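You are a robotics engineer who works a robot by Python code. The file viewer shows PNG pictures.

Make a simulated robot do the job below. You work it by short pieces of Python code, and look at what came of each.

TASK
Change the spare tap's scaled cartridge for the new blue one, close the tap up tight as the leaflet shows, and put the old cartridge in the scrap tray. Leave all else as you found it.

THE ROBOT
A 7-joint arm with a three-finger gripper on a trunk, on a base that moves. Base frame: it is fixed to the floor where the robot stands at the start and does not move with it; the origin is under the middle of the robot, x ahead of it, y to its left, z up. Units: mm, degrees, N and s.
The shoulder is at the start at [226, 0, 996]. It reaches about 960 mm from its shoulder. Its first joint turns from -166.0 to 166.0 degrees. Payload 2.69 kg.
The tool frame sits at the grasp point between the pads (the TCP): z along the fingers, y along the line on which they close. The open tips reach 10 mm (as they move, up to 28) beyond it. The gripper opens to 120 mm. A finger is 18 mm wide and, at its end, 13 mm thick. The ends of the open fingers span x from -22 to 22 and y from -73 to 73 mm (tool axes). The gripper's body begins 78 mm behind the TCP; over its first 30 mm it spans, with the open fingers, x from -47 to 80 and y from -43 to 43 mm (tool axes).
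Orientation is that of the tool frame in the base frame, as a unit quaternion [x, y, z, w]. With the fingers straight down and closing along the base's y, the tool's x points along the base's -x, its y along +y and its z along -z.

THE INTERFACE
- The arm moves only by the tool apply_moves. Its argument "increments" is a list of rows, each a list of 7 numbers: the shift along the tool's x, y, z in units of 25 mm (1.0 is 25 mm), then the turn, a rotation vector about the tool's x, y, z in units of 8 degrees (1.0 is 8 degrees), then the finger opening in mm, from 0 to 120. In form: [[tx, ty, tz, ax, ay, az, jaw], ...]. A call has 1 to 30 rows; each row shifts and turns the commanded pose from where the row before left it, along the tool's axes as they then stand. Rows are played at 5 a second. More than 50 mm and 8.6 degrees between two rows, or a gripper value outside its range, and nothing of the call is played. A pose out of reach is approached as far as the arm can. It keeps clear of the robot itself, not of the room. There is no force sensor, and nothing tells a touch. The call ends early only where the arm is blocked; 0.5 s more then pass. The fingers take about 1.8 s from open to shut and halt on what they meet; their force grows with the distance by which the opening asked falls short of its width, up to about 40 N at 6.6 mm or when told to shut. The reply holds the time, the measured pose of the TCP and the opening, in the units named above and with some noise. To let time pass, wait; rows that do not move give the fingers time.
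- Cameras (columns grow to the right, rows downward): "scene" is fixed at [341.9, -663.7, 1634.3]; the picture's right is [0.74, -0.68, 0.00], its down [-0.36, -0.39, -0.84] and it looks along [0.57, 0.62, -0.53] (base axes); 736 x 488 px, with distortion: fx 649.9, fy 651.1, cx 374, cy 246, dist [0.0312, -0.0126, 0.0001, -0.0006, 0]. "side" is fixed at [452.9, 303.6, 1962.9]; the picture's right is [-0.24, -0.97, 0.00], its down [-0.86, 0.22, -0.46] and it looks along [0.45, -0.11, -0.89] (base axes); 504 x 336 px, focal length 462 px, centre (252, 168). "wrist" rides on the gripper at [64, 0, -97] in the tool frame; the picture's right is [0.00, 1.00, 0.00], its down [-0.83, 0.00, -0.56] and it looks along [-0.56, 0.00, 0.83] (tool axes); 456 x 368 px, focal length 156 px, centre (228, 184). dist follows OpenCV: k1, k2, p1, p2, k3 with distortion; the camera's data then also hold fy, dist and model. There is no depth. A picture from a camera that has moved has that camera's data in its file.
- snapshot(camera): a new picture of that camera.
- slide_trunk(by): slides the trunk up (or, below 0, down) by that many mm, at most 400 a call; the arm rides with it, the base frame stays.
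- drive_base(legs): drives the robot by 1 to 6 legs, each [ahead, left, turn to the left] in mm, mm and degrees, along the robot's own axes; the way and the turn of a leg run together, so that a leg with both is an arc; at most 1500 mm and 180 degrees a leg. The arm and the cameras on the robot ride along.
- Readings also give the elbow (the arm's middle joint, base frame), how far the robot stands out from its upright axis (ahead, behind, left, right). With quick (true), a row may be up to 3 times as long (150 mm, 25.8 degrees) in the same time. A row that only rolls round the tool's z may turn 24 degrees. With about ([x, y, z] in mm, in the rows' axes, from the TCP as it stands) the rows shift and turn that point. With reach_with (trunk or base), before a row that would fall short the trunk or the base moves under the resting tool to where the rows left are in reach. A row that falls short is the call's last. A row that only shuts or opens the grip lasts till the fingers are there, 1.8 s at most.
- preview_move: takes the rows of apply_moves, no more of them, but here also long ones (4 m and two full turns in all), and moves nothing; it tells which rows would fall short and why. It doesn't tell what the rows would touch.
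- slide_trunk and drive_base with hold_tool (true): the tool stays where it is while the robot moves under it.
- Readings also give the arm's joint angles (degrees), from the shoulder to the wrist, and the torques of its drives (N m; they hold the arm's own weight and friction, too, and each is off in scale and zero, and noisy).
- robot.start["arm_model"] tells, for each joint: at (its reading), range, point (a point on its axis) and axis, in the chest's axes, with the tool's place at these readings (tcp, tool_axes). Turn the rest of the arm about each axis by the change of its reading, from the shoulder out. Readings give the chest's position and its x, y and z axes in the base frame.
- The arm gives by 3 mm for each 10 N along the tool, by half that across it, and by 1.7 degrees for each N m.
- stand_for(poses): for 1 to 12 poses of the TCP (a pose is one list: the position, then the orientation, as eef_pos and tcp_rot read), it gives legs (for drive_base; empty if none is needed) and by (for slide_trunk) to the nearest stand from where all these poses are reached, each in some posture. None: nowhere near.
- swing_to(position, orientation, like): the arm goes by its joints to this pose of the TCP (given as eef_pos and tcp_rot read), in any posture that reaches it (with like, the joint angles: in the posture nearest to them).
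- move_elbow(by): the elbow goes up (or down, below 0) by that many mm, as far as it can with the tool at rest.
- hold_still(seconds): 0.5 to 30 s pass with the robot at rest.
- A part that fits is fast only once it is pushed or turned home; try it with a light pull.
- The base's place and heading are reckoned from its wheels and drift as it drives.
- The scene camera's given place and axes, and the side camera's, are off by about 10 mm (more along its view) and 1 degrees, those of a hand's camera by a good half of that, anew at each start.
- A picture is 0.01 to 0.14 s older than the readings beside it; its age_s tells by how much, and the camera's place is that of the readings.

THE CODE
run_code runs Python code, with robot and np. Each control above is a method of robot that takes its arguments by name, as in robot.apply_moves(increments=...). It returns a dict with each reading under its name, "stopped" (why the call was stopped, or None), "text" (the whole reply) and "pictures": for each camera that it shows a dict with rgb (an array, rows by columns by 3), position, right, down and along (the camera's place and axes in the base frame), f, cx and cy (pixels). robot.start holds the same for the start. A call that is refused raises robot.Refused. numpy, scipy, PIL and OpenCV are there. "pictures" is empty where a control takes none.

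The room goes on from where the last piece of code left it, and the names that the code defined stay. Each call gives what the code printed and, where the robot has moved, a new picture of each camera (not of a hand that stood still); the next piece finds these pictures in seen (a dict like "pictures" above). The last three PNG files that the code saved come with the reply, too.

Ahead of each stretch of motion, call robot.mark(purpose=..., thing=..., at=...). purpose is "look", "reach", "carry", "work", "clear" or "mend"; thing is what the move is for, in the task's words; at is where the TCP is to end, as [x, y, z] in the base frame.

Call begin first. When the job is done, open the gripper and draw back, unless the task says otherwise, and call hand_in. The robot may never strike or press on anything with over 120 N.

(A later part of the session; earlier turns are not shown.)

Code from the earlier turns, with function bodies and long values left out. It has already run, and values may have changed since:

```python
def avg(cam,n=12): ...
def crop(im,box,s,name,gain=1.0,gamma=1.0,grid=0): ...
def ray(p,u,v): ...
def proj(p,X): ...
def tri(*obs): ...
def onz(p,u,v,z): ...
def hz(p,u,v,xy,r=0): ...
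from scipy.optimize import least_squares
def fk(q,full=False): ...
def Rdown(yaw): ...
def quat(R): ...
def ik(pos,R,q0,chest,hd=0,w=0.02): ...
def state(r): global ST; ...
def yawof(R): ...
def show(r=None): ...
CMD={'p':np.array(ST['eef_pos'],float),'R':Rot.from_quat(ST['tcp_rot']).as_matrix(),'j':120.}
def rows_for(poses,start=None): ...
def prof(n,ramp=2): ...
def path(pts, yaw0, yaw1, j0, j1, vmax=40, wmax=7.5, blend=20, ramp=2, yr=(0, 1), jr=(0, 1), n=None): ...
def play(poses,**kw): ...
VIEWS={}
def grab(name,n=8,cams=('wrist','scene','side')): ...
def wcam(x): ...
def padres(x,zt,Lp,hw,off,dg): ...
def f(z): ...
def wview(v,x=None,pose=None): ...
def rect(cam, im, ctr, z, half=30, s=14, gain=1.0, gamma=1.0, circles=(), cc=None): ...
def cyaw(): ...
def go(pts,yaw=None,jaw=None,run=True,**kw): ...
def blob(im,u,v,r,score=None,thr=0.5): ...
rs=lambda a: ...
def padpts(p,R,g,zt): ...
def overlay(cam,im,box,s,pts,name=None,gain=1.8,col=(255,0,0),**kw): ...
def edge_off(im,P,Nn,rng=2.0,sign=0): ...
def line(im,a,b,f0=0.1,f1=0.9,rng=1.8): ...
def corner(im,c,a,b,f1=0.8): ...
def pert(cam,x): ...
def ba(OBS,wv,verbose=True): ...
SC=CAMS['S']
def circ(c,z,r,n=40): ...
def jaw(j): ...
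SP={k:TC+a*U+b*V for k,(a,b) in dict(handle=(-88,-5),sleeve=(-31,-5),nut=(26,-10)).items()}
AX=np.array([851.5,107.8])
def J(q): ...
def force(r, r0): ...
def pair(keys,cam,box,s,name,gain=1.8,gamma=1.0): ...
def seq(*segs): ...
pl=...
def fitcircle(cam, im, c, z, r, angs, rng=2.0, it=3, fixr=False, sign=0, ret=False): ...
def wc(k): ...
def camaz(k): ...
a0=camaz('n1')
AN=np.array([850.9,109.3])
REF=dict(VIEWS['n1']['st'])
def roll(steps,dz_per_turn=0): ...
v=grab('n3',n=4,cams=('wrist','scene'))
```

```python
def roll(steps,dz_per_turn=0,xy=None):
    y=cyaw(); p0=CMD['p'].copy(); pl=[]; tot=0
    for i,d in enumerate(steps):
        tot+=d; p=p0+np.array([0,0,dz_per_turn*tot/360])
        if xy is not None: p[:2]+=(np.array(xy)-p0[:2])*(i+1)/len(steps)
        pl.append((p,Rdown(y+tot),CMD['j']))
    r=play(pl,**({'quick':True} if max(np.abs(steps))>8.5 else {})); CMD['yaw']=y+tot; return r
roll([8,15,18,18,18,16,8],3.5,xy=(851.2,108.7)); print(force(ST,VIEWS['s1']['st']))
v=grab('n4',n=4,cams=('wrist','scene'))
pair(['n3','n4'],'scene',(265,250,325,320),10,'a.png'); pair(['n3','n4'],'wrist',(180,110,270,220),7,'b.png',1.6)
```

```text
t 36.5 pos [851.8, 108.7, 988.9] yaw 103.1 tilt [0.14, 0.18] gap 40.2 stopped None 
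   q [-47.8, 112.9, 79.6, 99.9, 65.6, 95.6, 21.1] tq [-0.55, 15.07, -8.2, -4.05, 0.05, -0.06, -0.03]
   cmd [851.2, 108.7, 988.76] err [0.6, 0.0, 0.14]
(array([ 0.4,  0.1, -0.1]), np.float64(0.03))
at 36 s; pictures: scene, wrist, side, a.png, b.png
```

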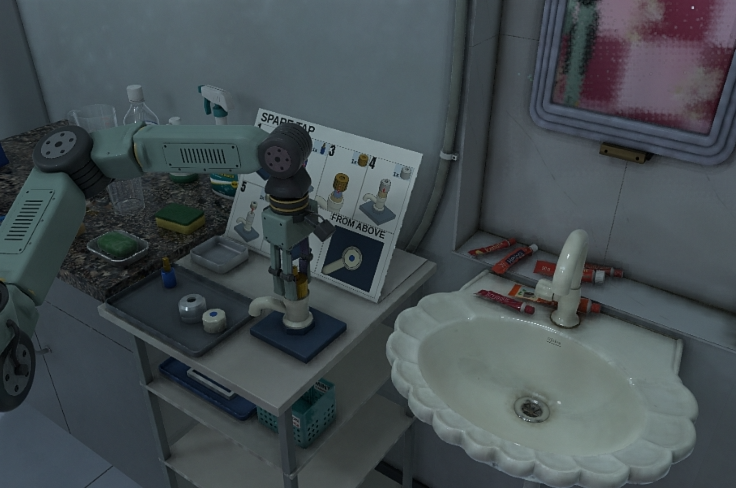

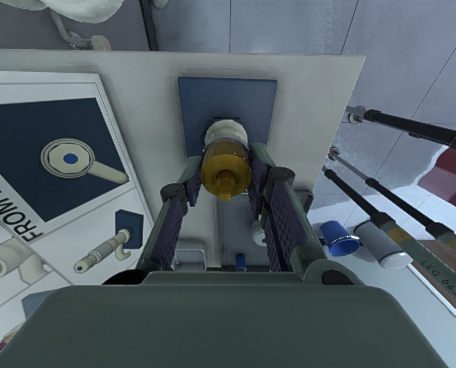

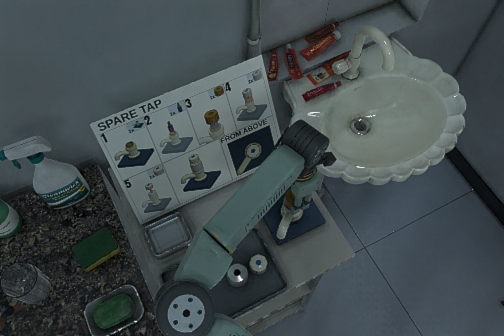

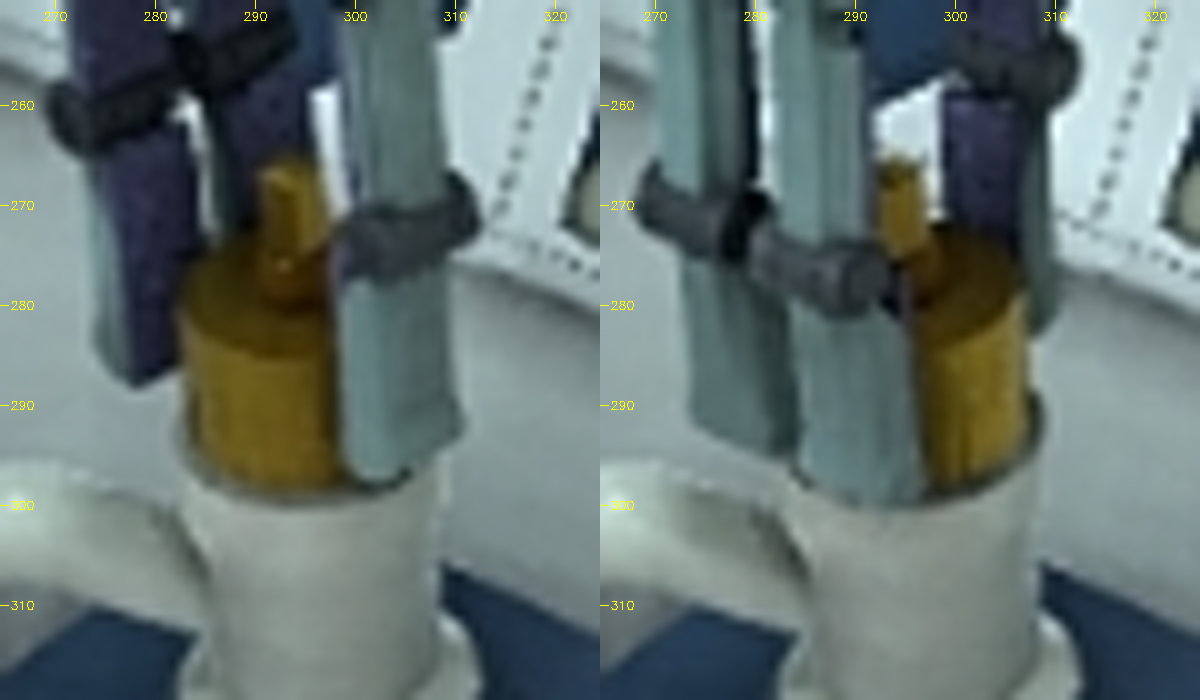

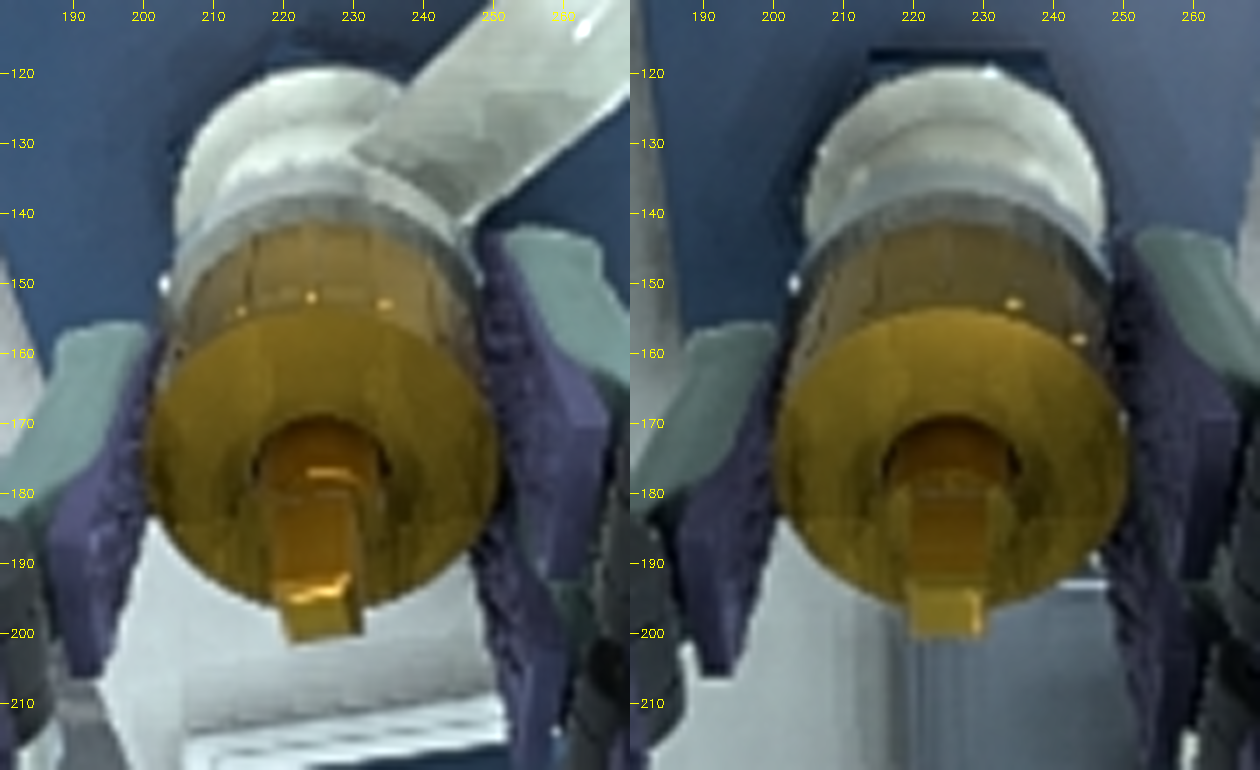

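```python
roll([10,18,20,20,20,20,20,20,18,12],3.0+4.0); print(force(ST,VIEWS['n4']['st']),force(ST,VIEWS['n1']['st']))
v=grab('n5',n=4,cams=('wrist','scene'))
pair(['n4','n5'],'scene',(265,250,325,320),10,'a.png'); pair(['n4','n5'],'wrist',(180,110,270,220),7,'b.png',1.6)
```

```text
t 38.9 pos [852.1, 108.9, 989.8] yaw -78.9 tilt [-0.23, -0.1] gap 40.2 stopped None 
   q [-47.9, 113.1, 79.9, 100.0, 65.3, 95.2, -156.7] tq [-0.63, 17.56, -11.23, -5.59, 0.23, -0.52, -0.14]
   cmd [851.2, 108.7, 992.22] err [0.9, 0.2, -2.42]
(array([ 1.8, -0.9,  8.2]), np.float64(-0.11)) (array([ 2.7, -0.6,  8.1]), np.float64(-0.09))
at 39 s; pictures: scene, wrist, side, a.png, b.png
```

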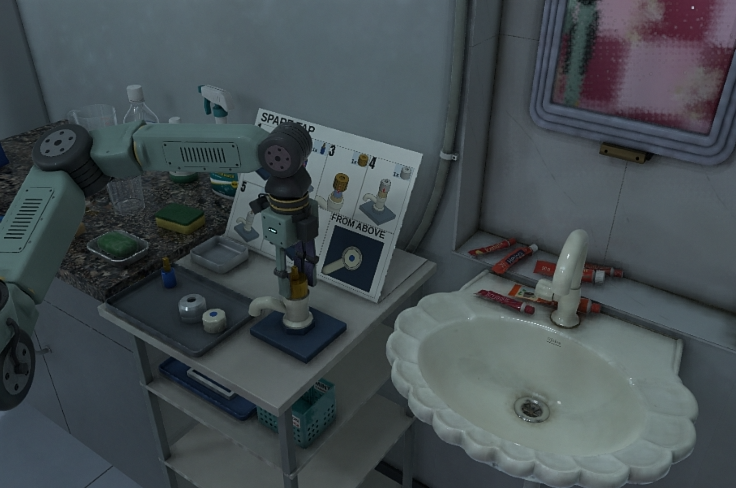

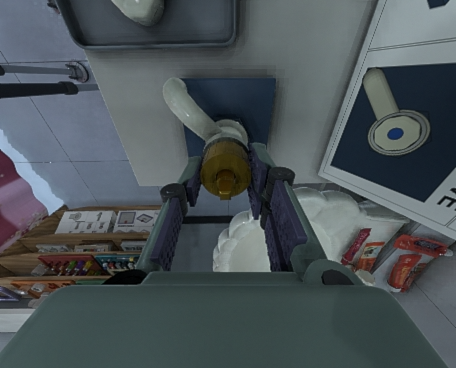

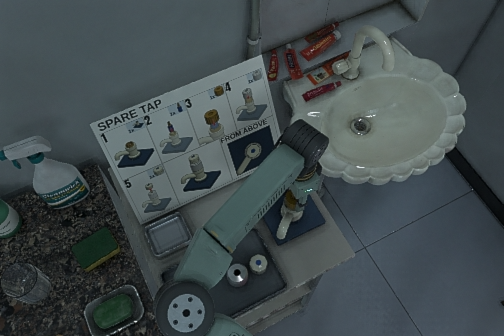

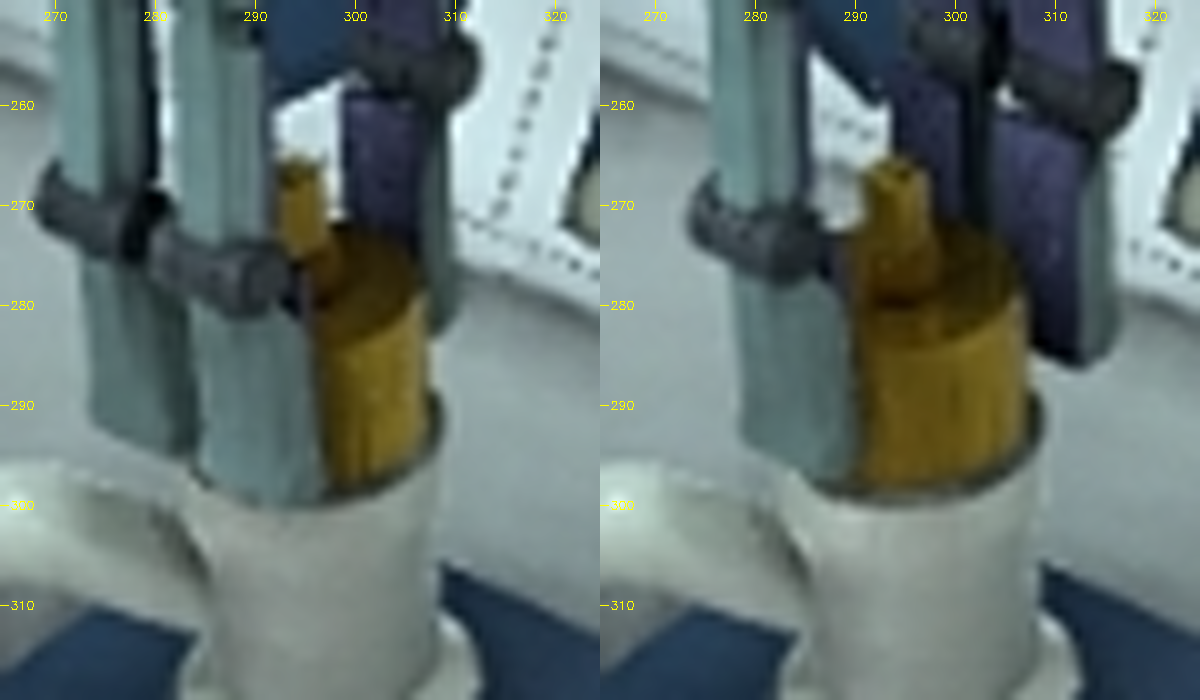

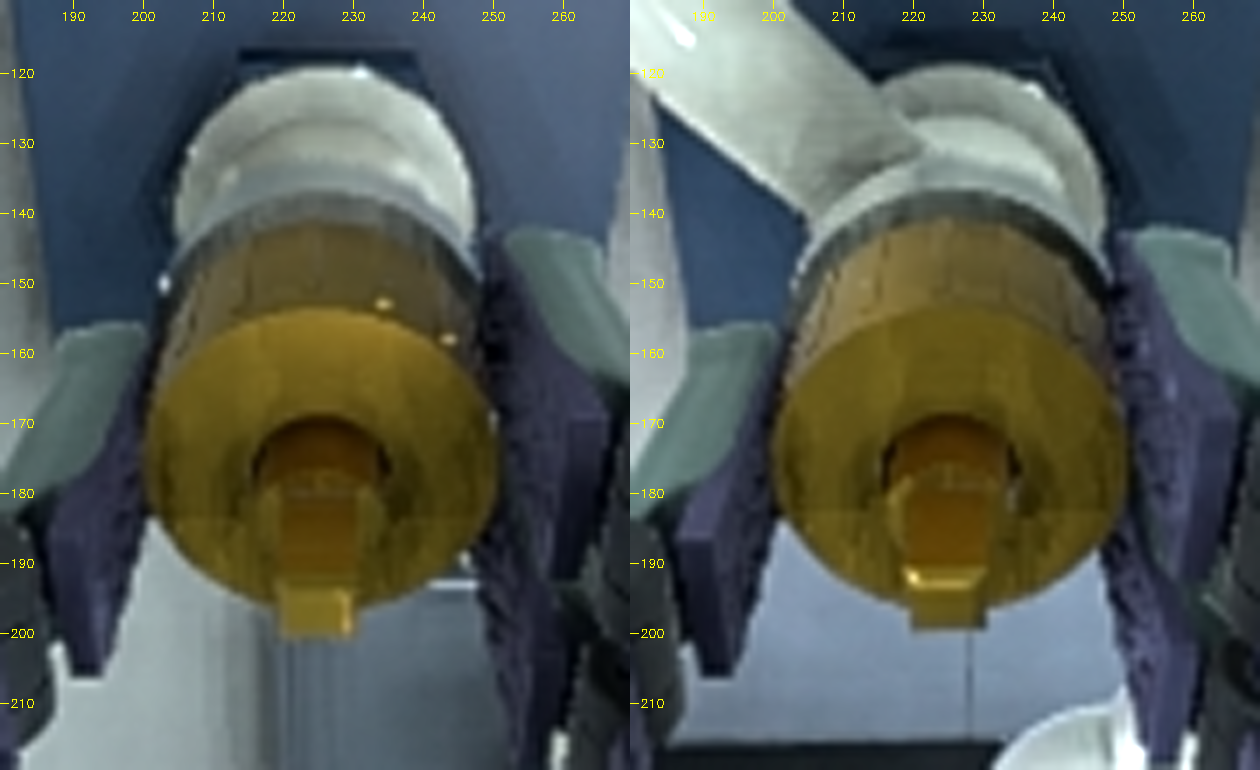

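```python
AN=np.array([851.5,108.8])
def rewind(yaw1,z,open_=52,step=24):
    y0=cyaw(); p=np.array([*AN,z]); pl=[(p,Rdown(y0),open_),(p,Rdown(y0),open_)]
    n=int(np.ceil(abs(yaw1-y0)/step))
    for n in range(n,40):
        u=prof(n,1)
        if np.diff(np.r_[0,u]).max()*abs(yaw1-y0)<=23.9: break
    pl+=[(p,Rdown(y0+(yaw1-y0)*t),open_) for t in u]
    r=play(pl); CMD['yaw']=yaw1; return r
jaw(52)
y0=cyaw(); p=np.array([*AN,989.5])
pl=[(p,Rdown(y0-7),52)]+[(p,Rdown(y),52) for y in np.r_[np.linspace(y0-7,-29,14)[1:],-38]]
play(pl); CMD['yaw']=-38; REF=dict(ST)
jaw(0); print(force(ST,REF))
v=grab('n6',n=4,cams=('wrist','scene'))
roll([8,16,20,20,20,20,20,12,5],2+4.5); print(force(ST,VIEWS['n4']['st']))
v=grab('n7',n=4,cams=('wrist','scene'))
pair(['n4','n7'],'scene',(265,250,325,320),10,'a.png'); pair(['n6','n7'],'wrist',(180,110,270,220),7,'b.png',1.6)
```

```text
t 39.5 pos [852.1, 107.5, 992.7] yaw -78.9 tilt [-0.15, -0.18] gap 51.4 stopped None 
   q [-47.8, 113.3, 79.7, 99.6, 65.1, 95.4, -156.6] tq [-0.14, 14.46, -8.26, -3.78, 0.01, 0.05, -0.02]
   cmd [851.2, 108.7, 992.22] err [0.9, -1.2, 0.48]
t 43.0 pos [851.8, 108.6, 989.1] yaw -38.2 tilt [0.18, -0.18] gap 51.4 stopped None 
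   q [-45.6, 104.1, 72.7, 99.9, 72.7, 103.8, 159.3] tq [-0.45, 15.22, -8.72, -2.81, 0.12, -0.09, -0.06]
   cmd [851.5, 108.8, 989.5] err [0.3, -0.2, -0.4]
t 43.9 pos [851.6, 108.1, 989.1] yaw -38.3 tilt [0.03, -0.25] gap 40.5 stopped None 
   q [-45.6, 104.1, 72.7, 99.9, 72.6, 103.9, 159.3] tq [-0.63, 15.34, -8.69, -2.69, 0.14, 0.07, -0.07]
   cmd [851.5, 108.8, 989.5] err [0.1, -0.7, -0.4]
(array([-0.4,  0.5,  0.1]), np.float64(-0.01))
t 46.1 pos [851.2, 108.1, 989.8] yaw 102.9 tilt [0.07, 0.09] gap 40.5 stopped None 
   q [-47.5, 111.5, 78.6, 100.0, 66.8, 96.8, 20.8] tq [0.89, 16.78, -10.66, -5.46, 0.37, -0.99, -0.12]
   cmd [851.5, 108.8, 992.05] err [-0.3, -0.7, -2.25]
(array([ 3.4, -2.7,  5.6]), np.float64(-0.09))
at 46 s; pictures: scene, wrist, side, a.png, b.png
```

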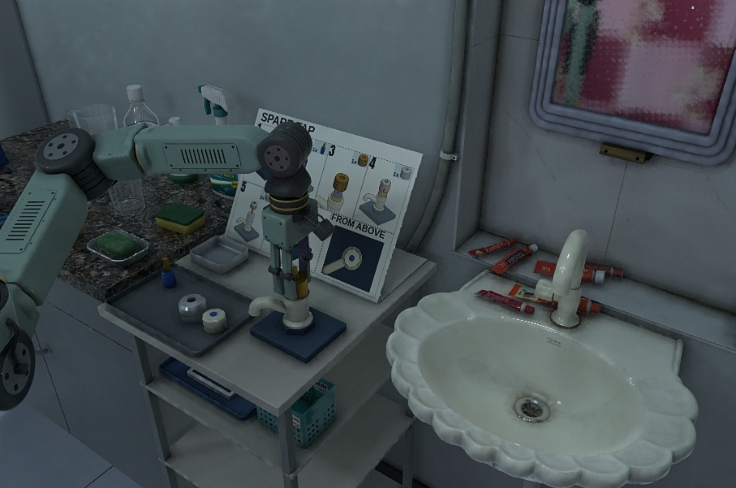

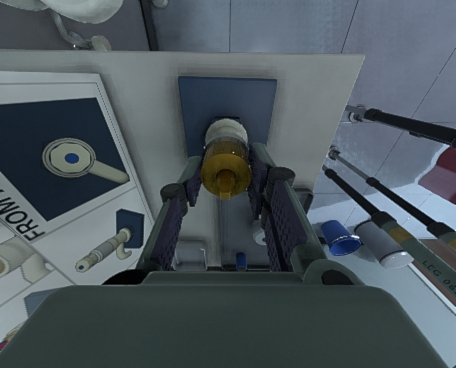

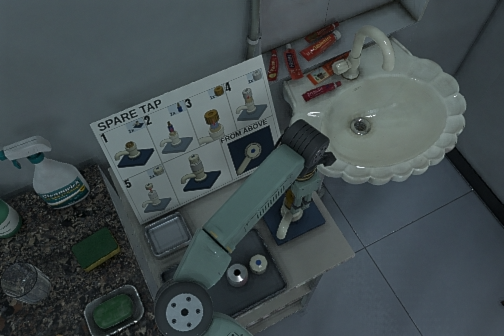

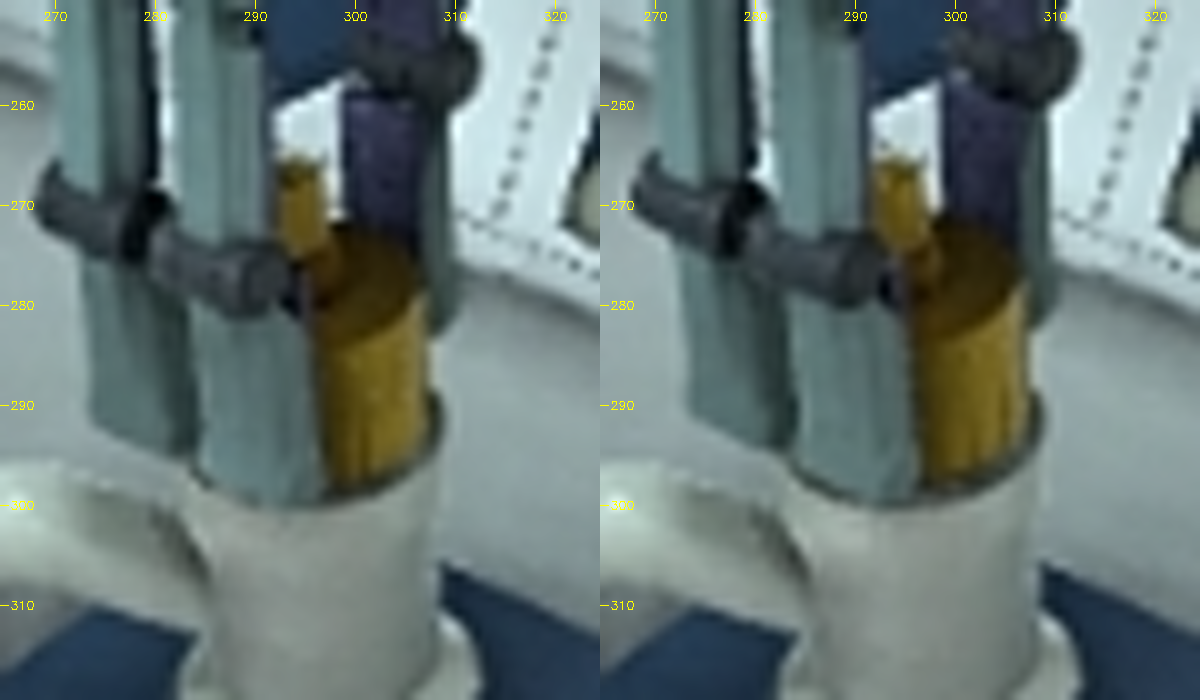

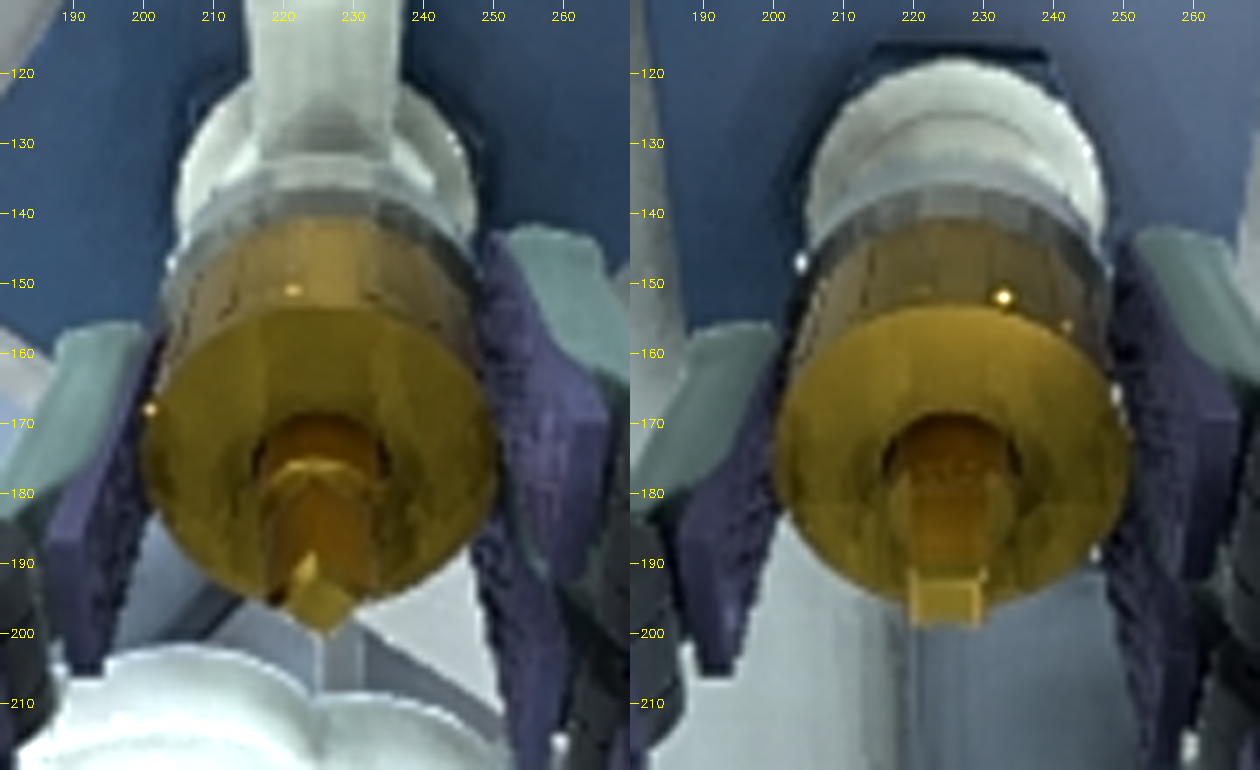

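```python
roll([10,18,20,20,16,8],1.6,xy=(851.3,108.7)); F=force(ST,VIEWS['n4']['st']); print(F)
if F[0][2]>3:
    roll([10,18,20,20,14,6],1.6); F=force(ST,VIEWS['n4']['st']); print(F)
v=grab('n8',n=4,cams=('wrist','scene'))
pair(['n7','n8'],'scene',(265,250,325,320),10,'a.png'); pair(['n7','n8'],'wrist',(180,110,270,220),7,'b.png',1.6)
```

```text
t 47.7 pos [850.7, 107.7, 990.2] yaw -164.9 tilt [-0.13, 0.1] gap 40.5 stopped None 
   q [-47.8, 113.7, 80.0, 99.7, 64.8, 95.2, -70.4] tq [0.73, 16.6, -10.77, -5.59, 0.47, -1.14, -0.08]
   cmd [851.3, 108.7, 992.45] err [-0.6, -1.0, -2.25]
(array([ 4.1, -2.9,  5.4]), np.float64(-0.05))
t 49.2 pos [851.7, 108.9, 990.6] yaw -76.8 tilt [-0.16, -0.02] gap 40.5 stopped None 
   q [-48.3, 115.6, 81.5, 99.7, 63.1, 93.3, -157.7] tq [-1.08, 17.17, -10.81, -6.7, 0.71, -0.42, -0.09]
   cmd [851.3, 108.7, 992.85] err [0.4, 0.2, -2.25]
(array([3.4, 0.6, 8.1]), np.float64(-0.06))
at 49 s; pictures: scene, wrist, side, a.png, b.png
```

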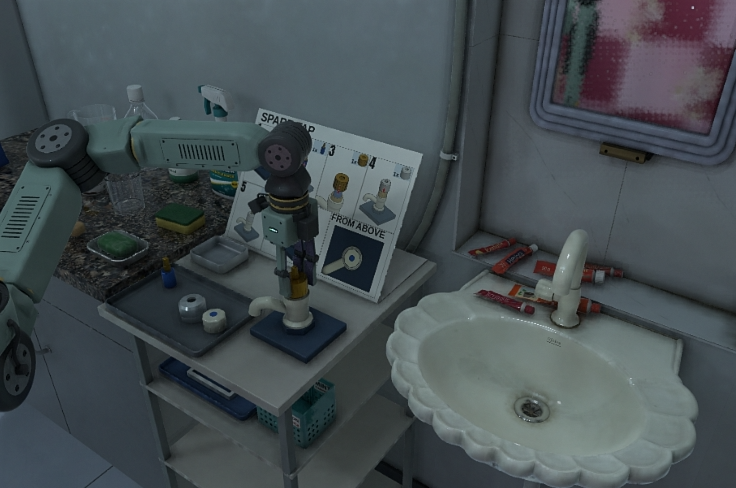

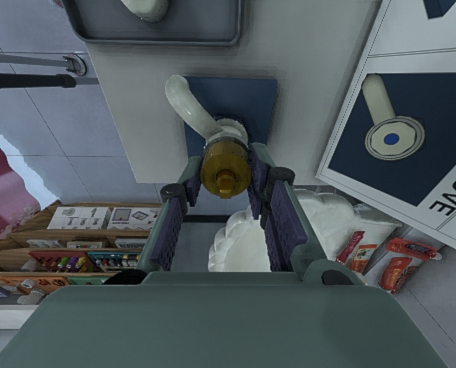

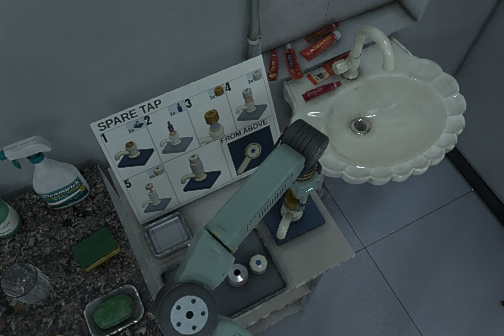

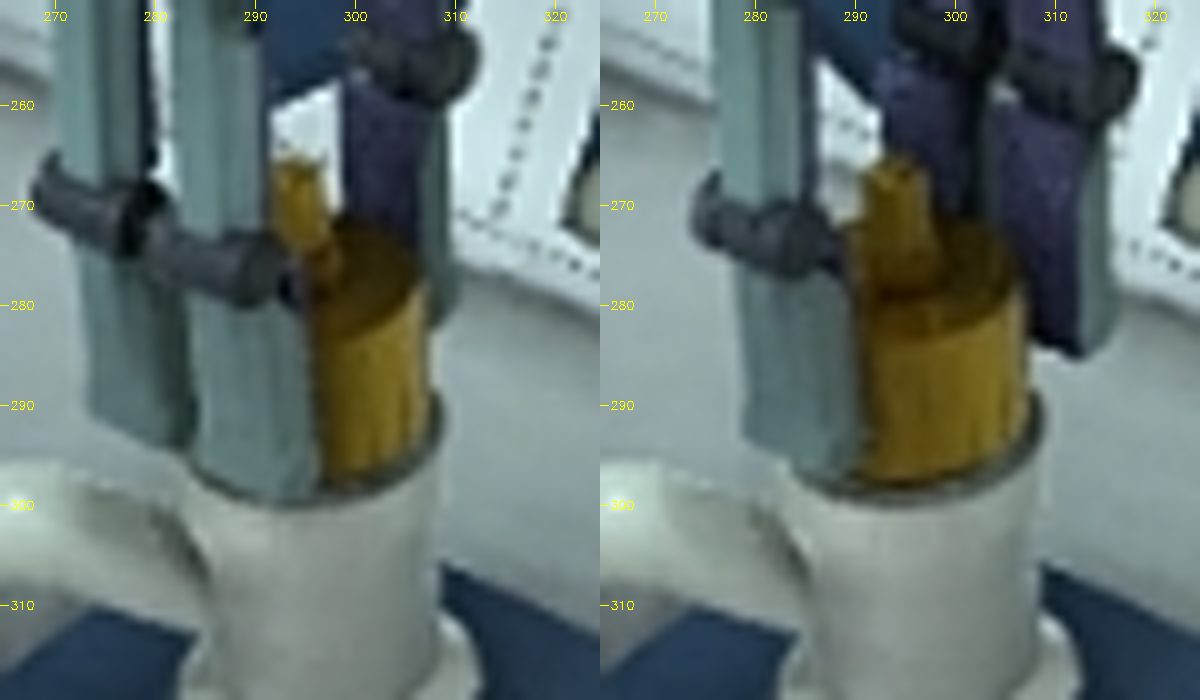

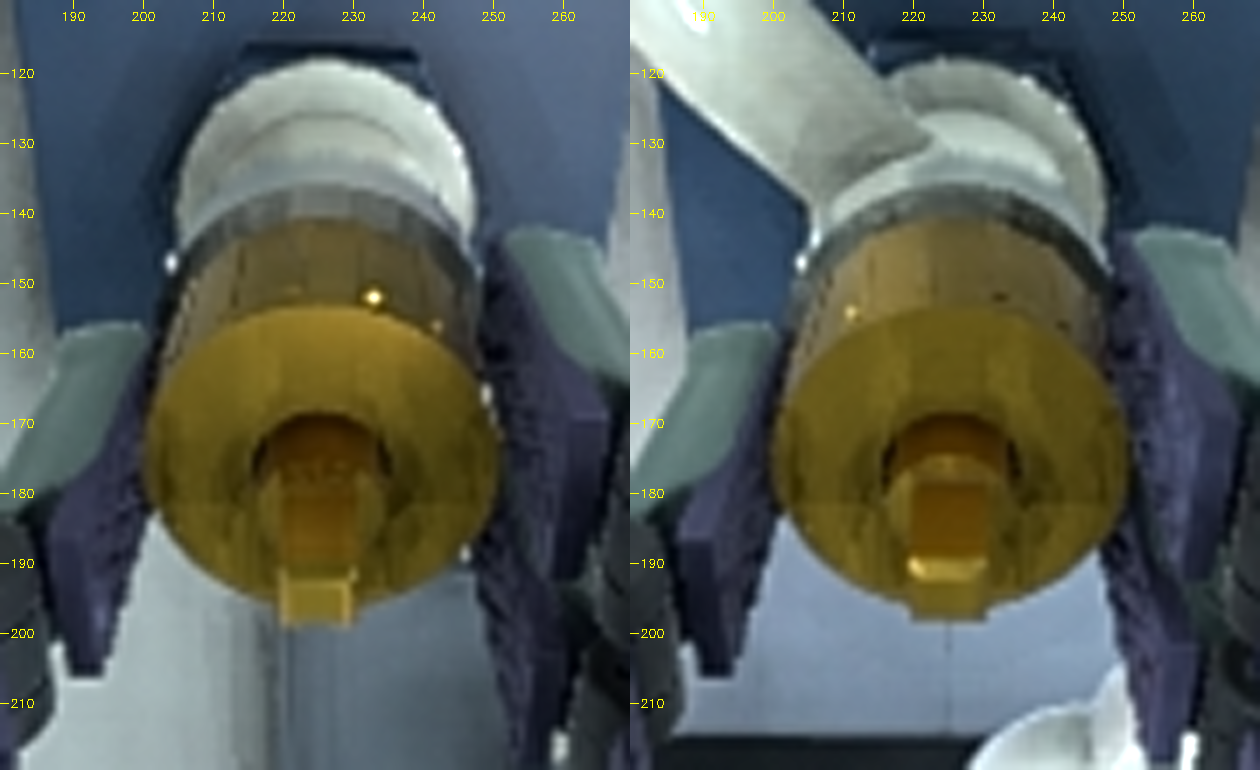

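```python
AN=np.array([851.2,108.6])
def regrip(yaw1,z):
    jaw(52); y0=cyaw(); p=np.array([*AN,z]); sg=np.sign(yaw1-y0)
    n=int(np.ceil((abs(yaw1-y0)-16)/23.5))
    pl=[(p,Rdown(y0+7*sg),52)]+[(p,Rdown(y),52) for y in np.r_[np.linspace(y0+7*sg,yaw1-9*sg,n+1)[1:],yaw1]]
    play(pl); CMD['yaw']=yaw1; r0=dict(ST); jaw(0); print('grip force',force(ST,r0))
regrip(-38,990.6)
v=grab('n9',n=4,cams=('wrist','scene'))
TOT=640
for steps,dz in (([8,16,20,20,20,14,6],1.5+6.5),([10,20,22,22,20,12],1.5),([10,20,22,22,22,14],1.5)):
    roll(steps,dz); TOT+=sum(steps); F=force(ST,VIEWS['n4']['st']); print(TOT,F)
    if F[0][2]<2.5: break
v=grab('n10',n=4,cams=('wrist','scene'))
pair(['n9','n10'],'scene',(265,250,325,320),10,'a.png'); pair(['n9','n10'],'wrist',(180,110,270,220),7,'b.png',1.6)
```

```text
t 49.8 pos [851.5, 110.1, 993.8] yaw -77.1 tilt [-0.05, -0.25] gap 51.6 stopped None 
   q [-48.3, 115.7, 81.3, 99.4, 63.0, 93.6, -157.1] tq [-0.82, 14.23, -8.3, -4.02, 0.08, -0.07, -0.01]
   cmd [851.3, 108.7, 992.85] err [0.2, 1.4, 0.95]
t 53.2 pos [851.8, 107.7, 990.5] yaw -38.3 tilt [-0.11, 0.04] gap 51.6 stopped None 
   q [-45.9, 105.4, 73.7, 99.8, 71.5, 102.8, 159.8] tq [-0.17, 15.51, -8.91, -2.57, 0.1, 0.07, -0.12]
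   cmd [851.2, 108.6, 990.6] err [0.6, -0.9, -0.1]
t 54.4 pos [851.3, 107.3, 990.8] yaw -37.8 tilt [-0.15, -0.07] gap 40.3 stopped None 
   q [-45.9, 105.4, 73.7, 99.8, 71.4, 102.8, 159.3] tq [-0.53, 15.23, -8.58, -2.88, 0.11, 0.07, -0.03]
   cmd [851.2, 108.6, 990.6] err [0.1, -1.3, 0.2]
grip force (array([ 0.2,  0.3, -0.6]), np.float64(0.09))
t 56.2 pos [852.3, 107.9, 990.8] yaw 65.9 tilt [0.06, -0.1] gap 40.3 stopped None 
   q [-47.6, 112.0, 78.8, 99.8, 66.2, 96.4, 58.0] tq [-0.76, 16.6, -10.05, -5.02, 0.03, -0.12, -0.13]
   cmd [851.2, 108.6, 992.91] err [1.1, -0.7, -2.11]
744 (array([ 0.2, -0. ,  5.4]), np.float64(-0.1))
t 57.8 pos [852.1, 108.5, 990.7] yaw 172.3 tilt [0.02, 0.23] gap 40.3 stopped None 
   q [-47.7, 112.7, 79.2, 99.8, 65.8, 96.1, -48.2] tq [1.35, 16.43, -10.76, -4.41, -0.15, -1.09, -0.13]
   cmd [851.2, 108.6, 993.35] err [0.9, -0.1, -2.65]
850 (array([ 1.6, -4.2,  4.6]), np.float64(-0.1))
t 59.3 pos [850.2, 107.9, 991.6] yaw -78.0 tilt [-0.07, -0.09] gap 40.3 stopped None 
   q [-48.0, 113.7, 80.1, 99.8, 64.7, 95.0, -157.3] tq [-0.32, 16.29, -10.38, -4.9, 0.08, -0.61, -0.06]
   cmd [851.2, 108.6, 993.81] err [-1.0, -0.7, -2.21]
960 (array([ 1.4, -1.6,  4.8]), np.float64(-0.03))
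at 59 s; pictures: scene, wrist, side, a.png, b.png
```

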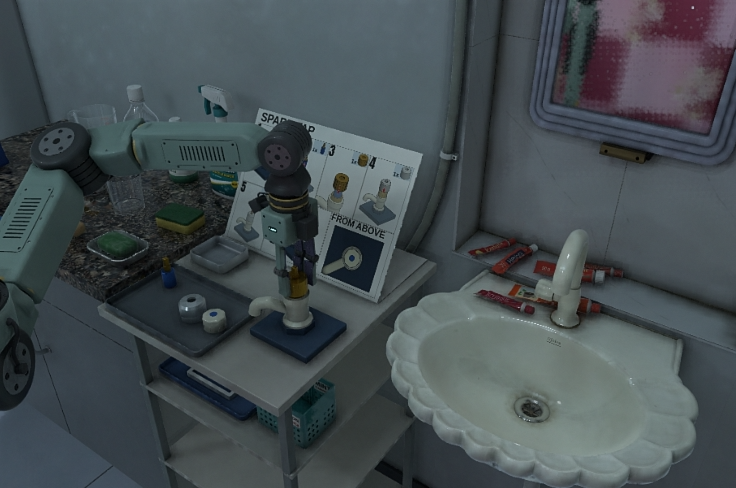

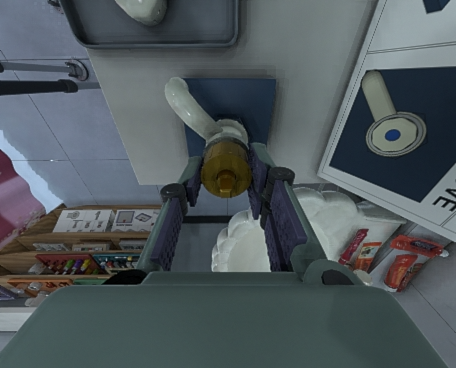

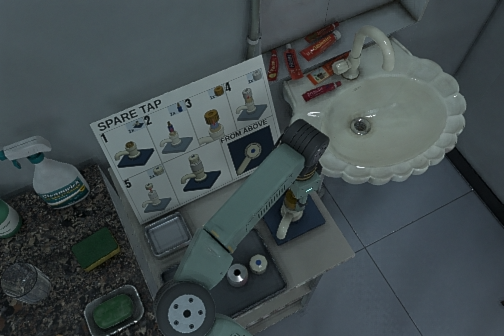

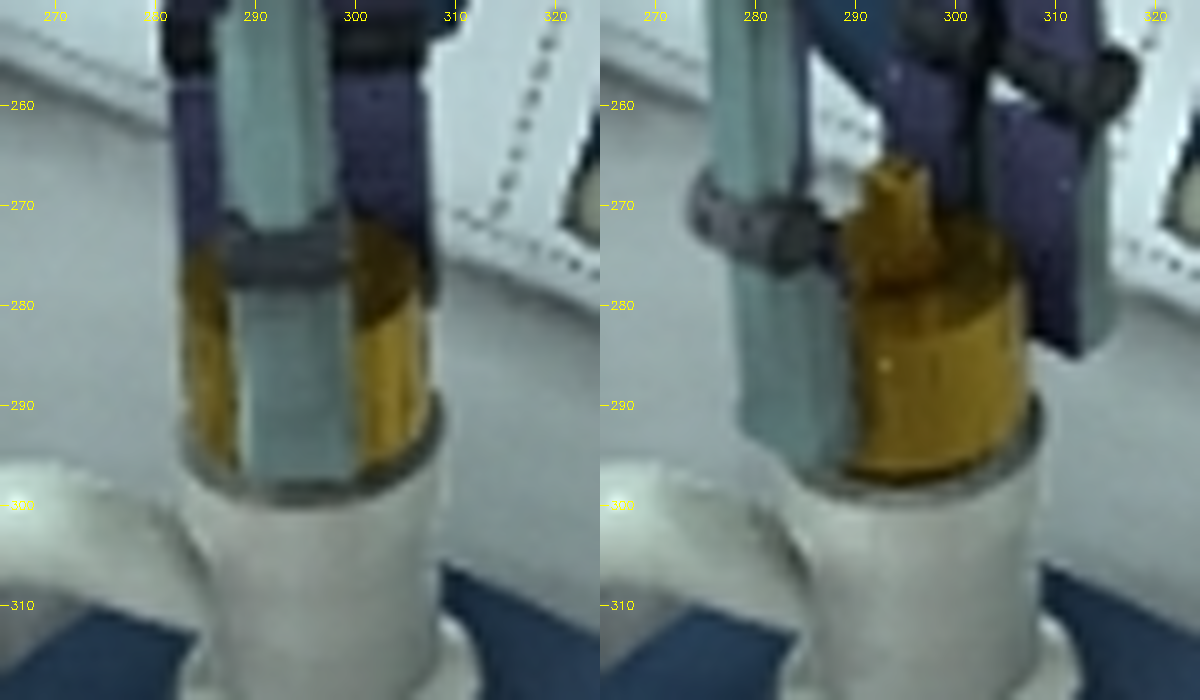

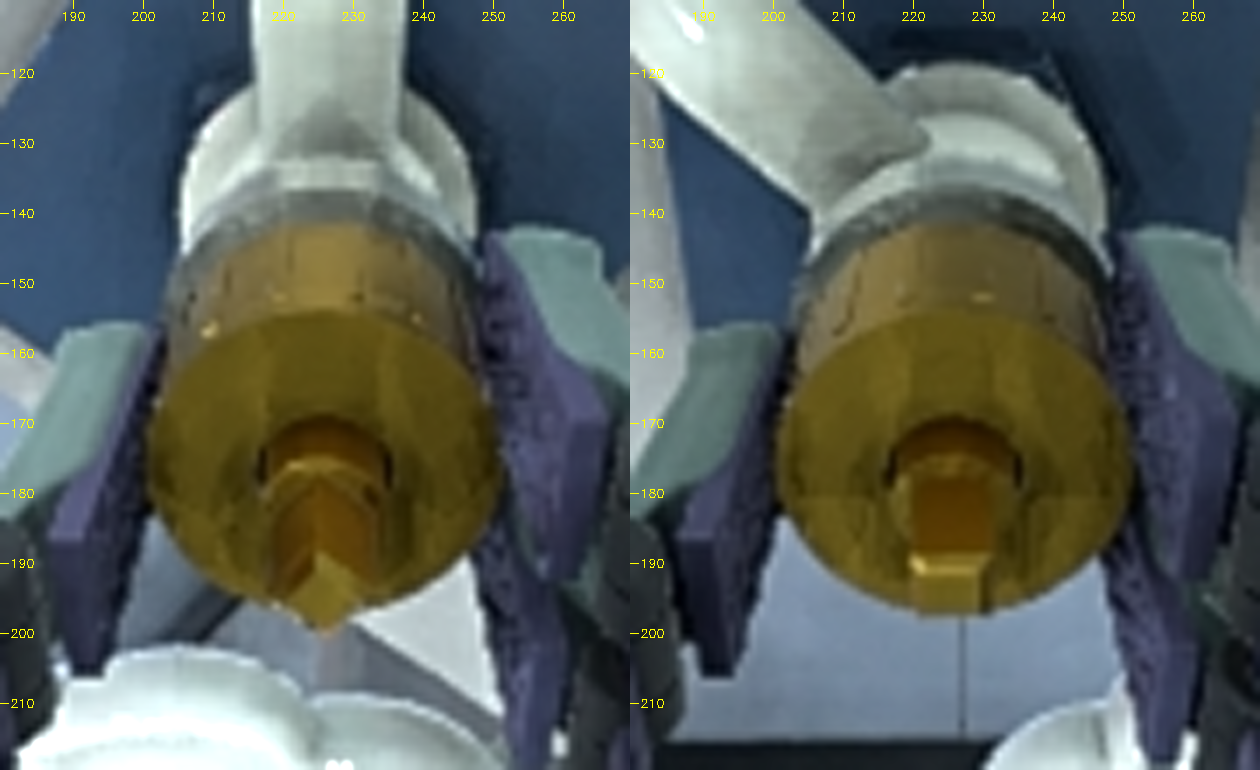

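```python
regrip(-38,991.8)
v=grab('n11',n=4,cams=('wrist','scene'))
for steps,dz in (([8,16,20,20,20,20,20,12,5],1.5+5.5),([10,20,22,20,14,6],1.5),([10,20,22,20,14],1.5)):
    roll(steps,dz); TOT+=sum(steps); F=force(ST,VIEWS['n4']['st']); print(TOT,F)
    if F[0][2]<2.5: break
v=grab('n12',n=4,cams=('wrist','scene'))
pair(['n10','n12'],'scene',(265,250,325,320),10,'a.png'); pair(['n11','n12'],'wrist',(180,110,270,220),7,'b.png',1.6)
```

```text
t 60.0 pos [850.7, 109.0, 993.3] yaw -78.0 tilt [-0.14, -0.18] gap 51.6 stopped None 
   q [-47.9, 113.9, 80.0, 99.6, 64.5, 95.1, -157.3] tq [0.07, 15.23, -8.27, -4.17, -0.05, 0.07, -0.01]
   cmd [851.2, 108.6, 993.81] err [-0.5, 0.4, -0.51]
t 63.5 pos [851.5, 108.6, 993.1] yaw -38.2 tilt [0.03, -0.25] gap 51.6 stopped None 
   q [-45.5, 104.2, 72.5, 99.6, 72.4, 104.1, 159.2] tq [0.04, 15.29, -8.52, -2.89, 0.09, -0.04, -0.06]
   cmd [851.2, 108.6, 991.8] err [0.3, 0.0, 1.3]
t 64.4 pos [851.4, 108.2, 993.1] yaw -38.2 tilt [0.03, -0.25] gap 40.4 stopped None 
   q [-45.5, 104.2, 72.4, 99.6, 72.4, 104.1, 159.2] tq [-0.93, 15.81, -8.46, -2.99, 0.36, 0.08, -0.02]
   cmd [851.2, 108.6, 991.8] err [0.2, -0.4, 1.3]
grip force (array([0.6, 1.2, 0.5]), np.float64(0.04))
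t 66.5 pos [851.3, 109.0, 993.6] yaw 102.8 tilt [0.16, 0.02] gap 40.4 stopped None 
   q [-47.7, 112.5, 78.7, 99.6, 65.9, 96.5, 21.3] tq [-0.48, 15.76, -9.3, -4.24, 0.03, -0.36, -0.12]
   cmd [851.2, 108.6, 994.54] err [0.1, 0.4, -0.94]
1101 (array([ 0.6, -0.9,  2.3]), np.float64(-0.09))
at 67 s; pictures: scene, wrist, side, a.png, b.png
```

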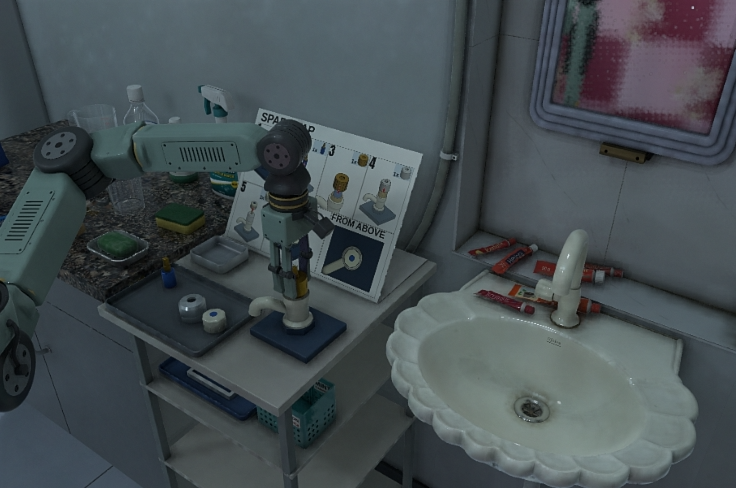

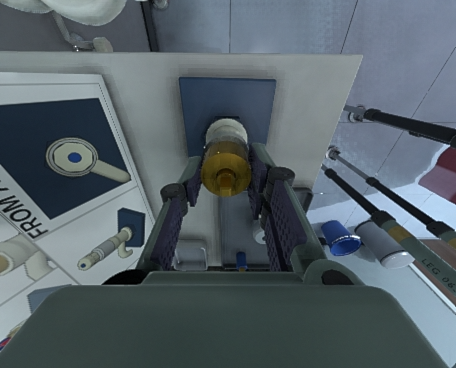

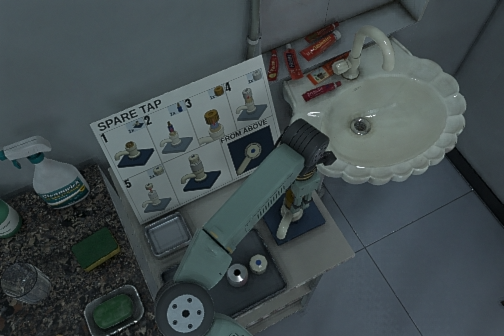

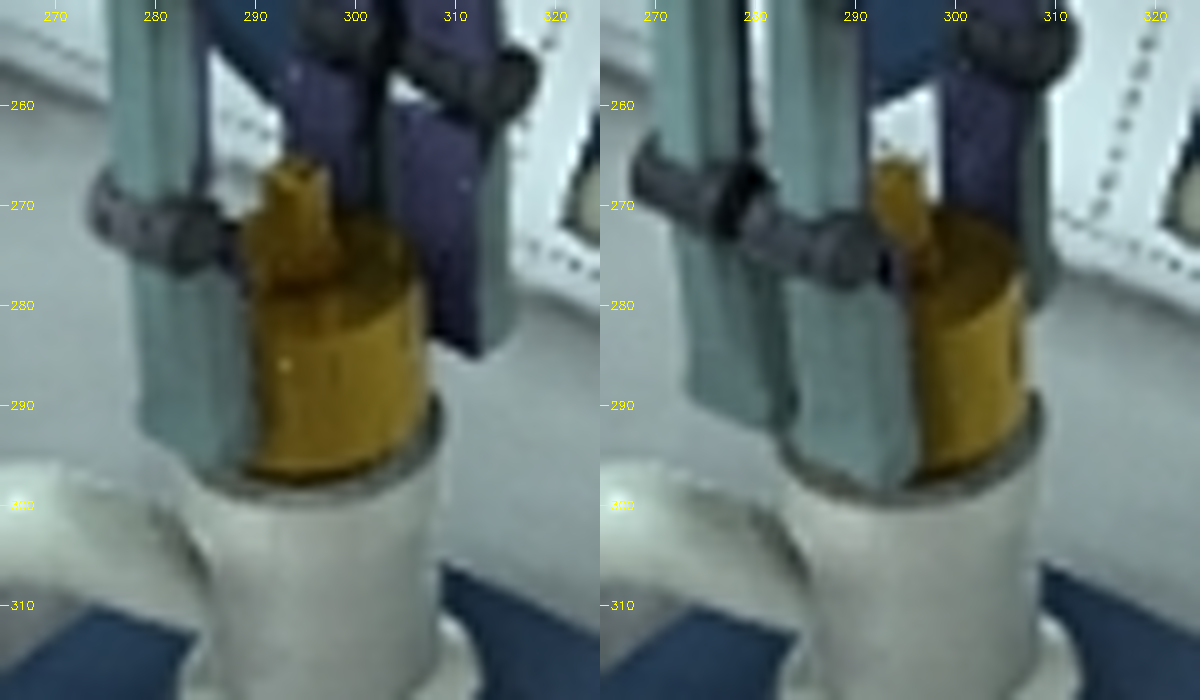

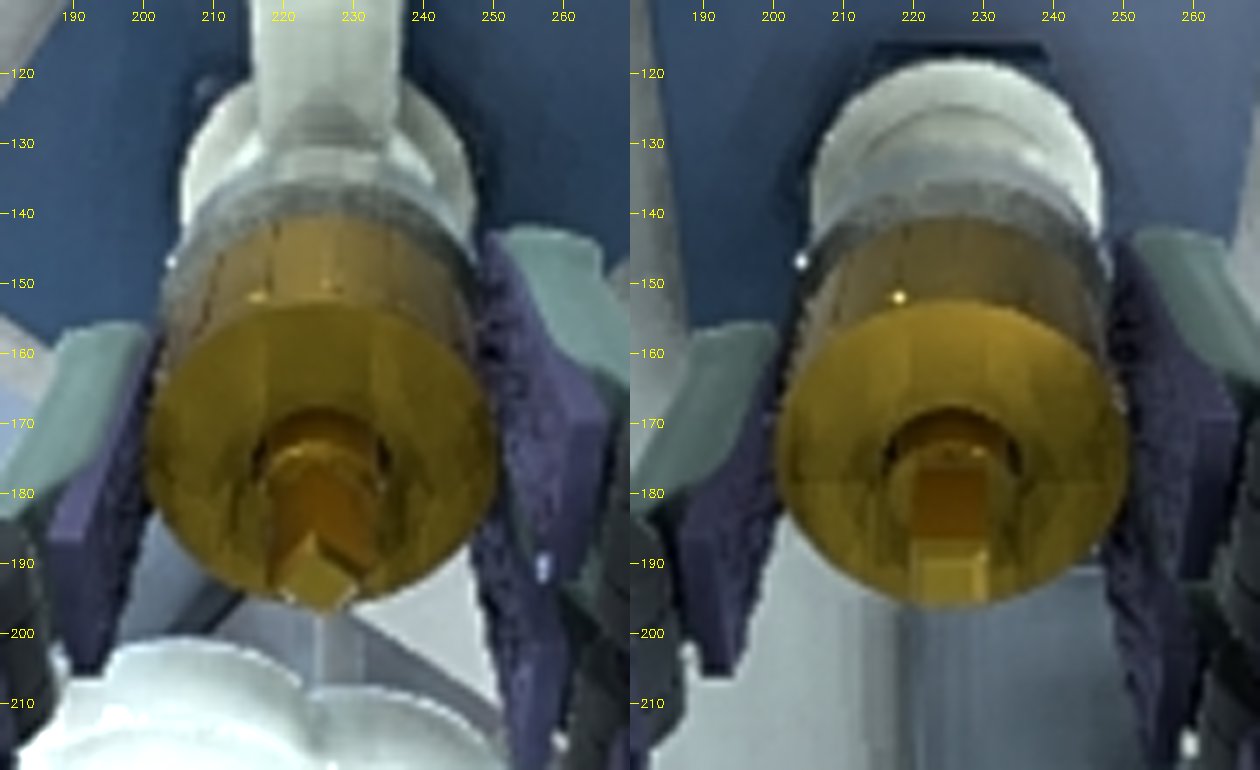

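```python
for steps,dz in (([10,20,22,20,14,6],1.5+6),([10,20,22,20,14],1.5)):
    roll(steps,dz); TOT+=sum(steps); F=force(ST,VIEWS['n4']['st']); print(TOT,F)
    if F[0][2]<2.5: break
v=grab('n13',n=4,cams=('wrist','scene'))
pair(['n12','n13'],'scene',(265,250,325,320),10,'a.png'); pair(['n12','n13'],'wrist',(180,110,270,220),7,'b.png',1.6)
```

```text
t 68.1 pos [849.7, 107.6, 993.6] yaw -164.8 tilt [-0.02, 0.11] gap 40.4 stopped None 
   q [-47.7, 113.0, 79.0, 99.6, 65.4, 96.4, -70.9] tq [-1.01, 17.38, -11.11, -5.88, 0.3, -0.39, -0.09]
   cmd [851.2, 108.6, 996.46] err [-1.5, -1.0, -2.86]
1193 (array([ 1.8, -0.2,  8.2]), np.float64(-0.06))
t 69.4 pos [850.2, 107.1, 994.0] yaw -79.0 tilt [-0.15, -0.18] gap 40.4 stopped None 
   q [-48.0, 114.3, 80.2, 99.5, 64.1, 94.8, -156.1] tq [-0.96, 17.21, -11.07, -6.12, 0.42, -0.31, -0.13]
   cmd [851.2, 108.6, 996.82] err [-1.0, -1.5, -2.82]
1279 (array([2.1, 0.3, 8.3]), np.float64(-0.1))
at 69 s; pictures: scene, wrist, side, a.png, b.png
```

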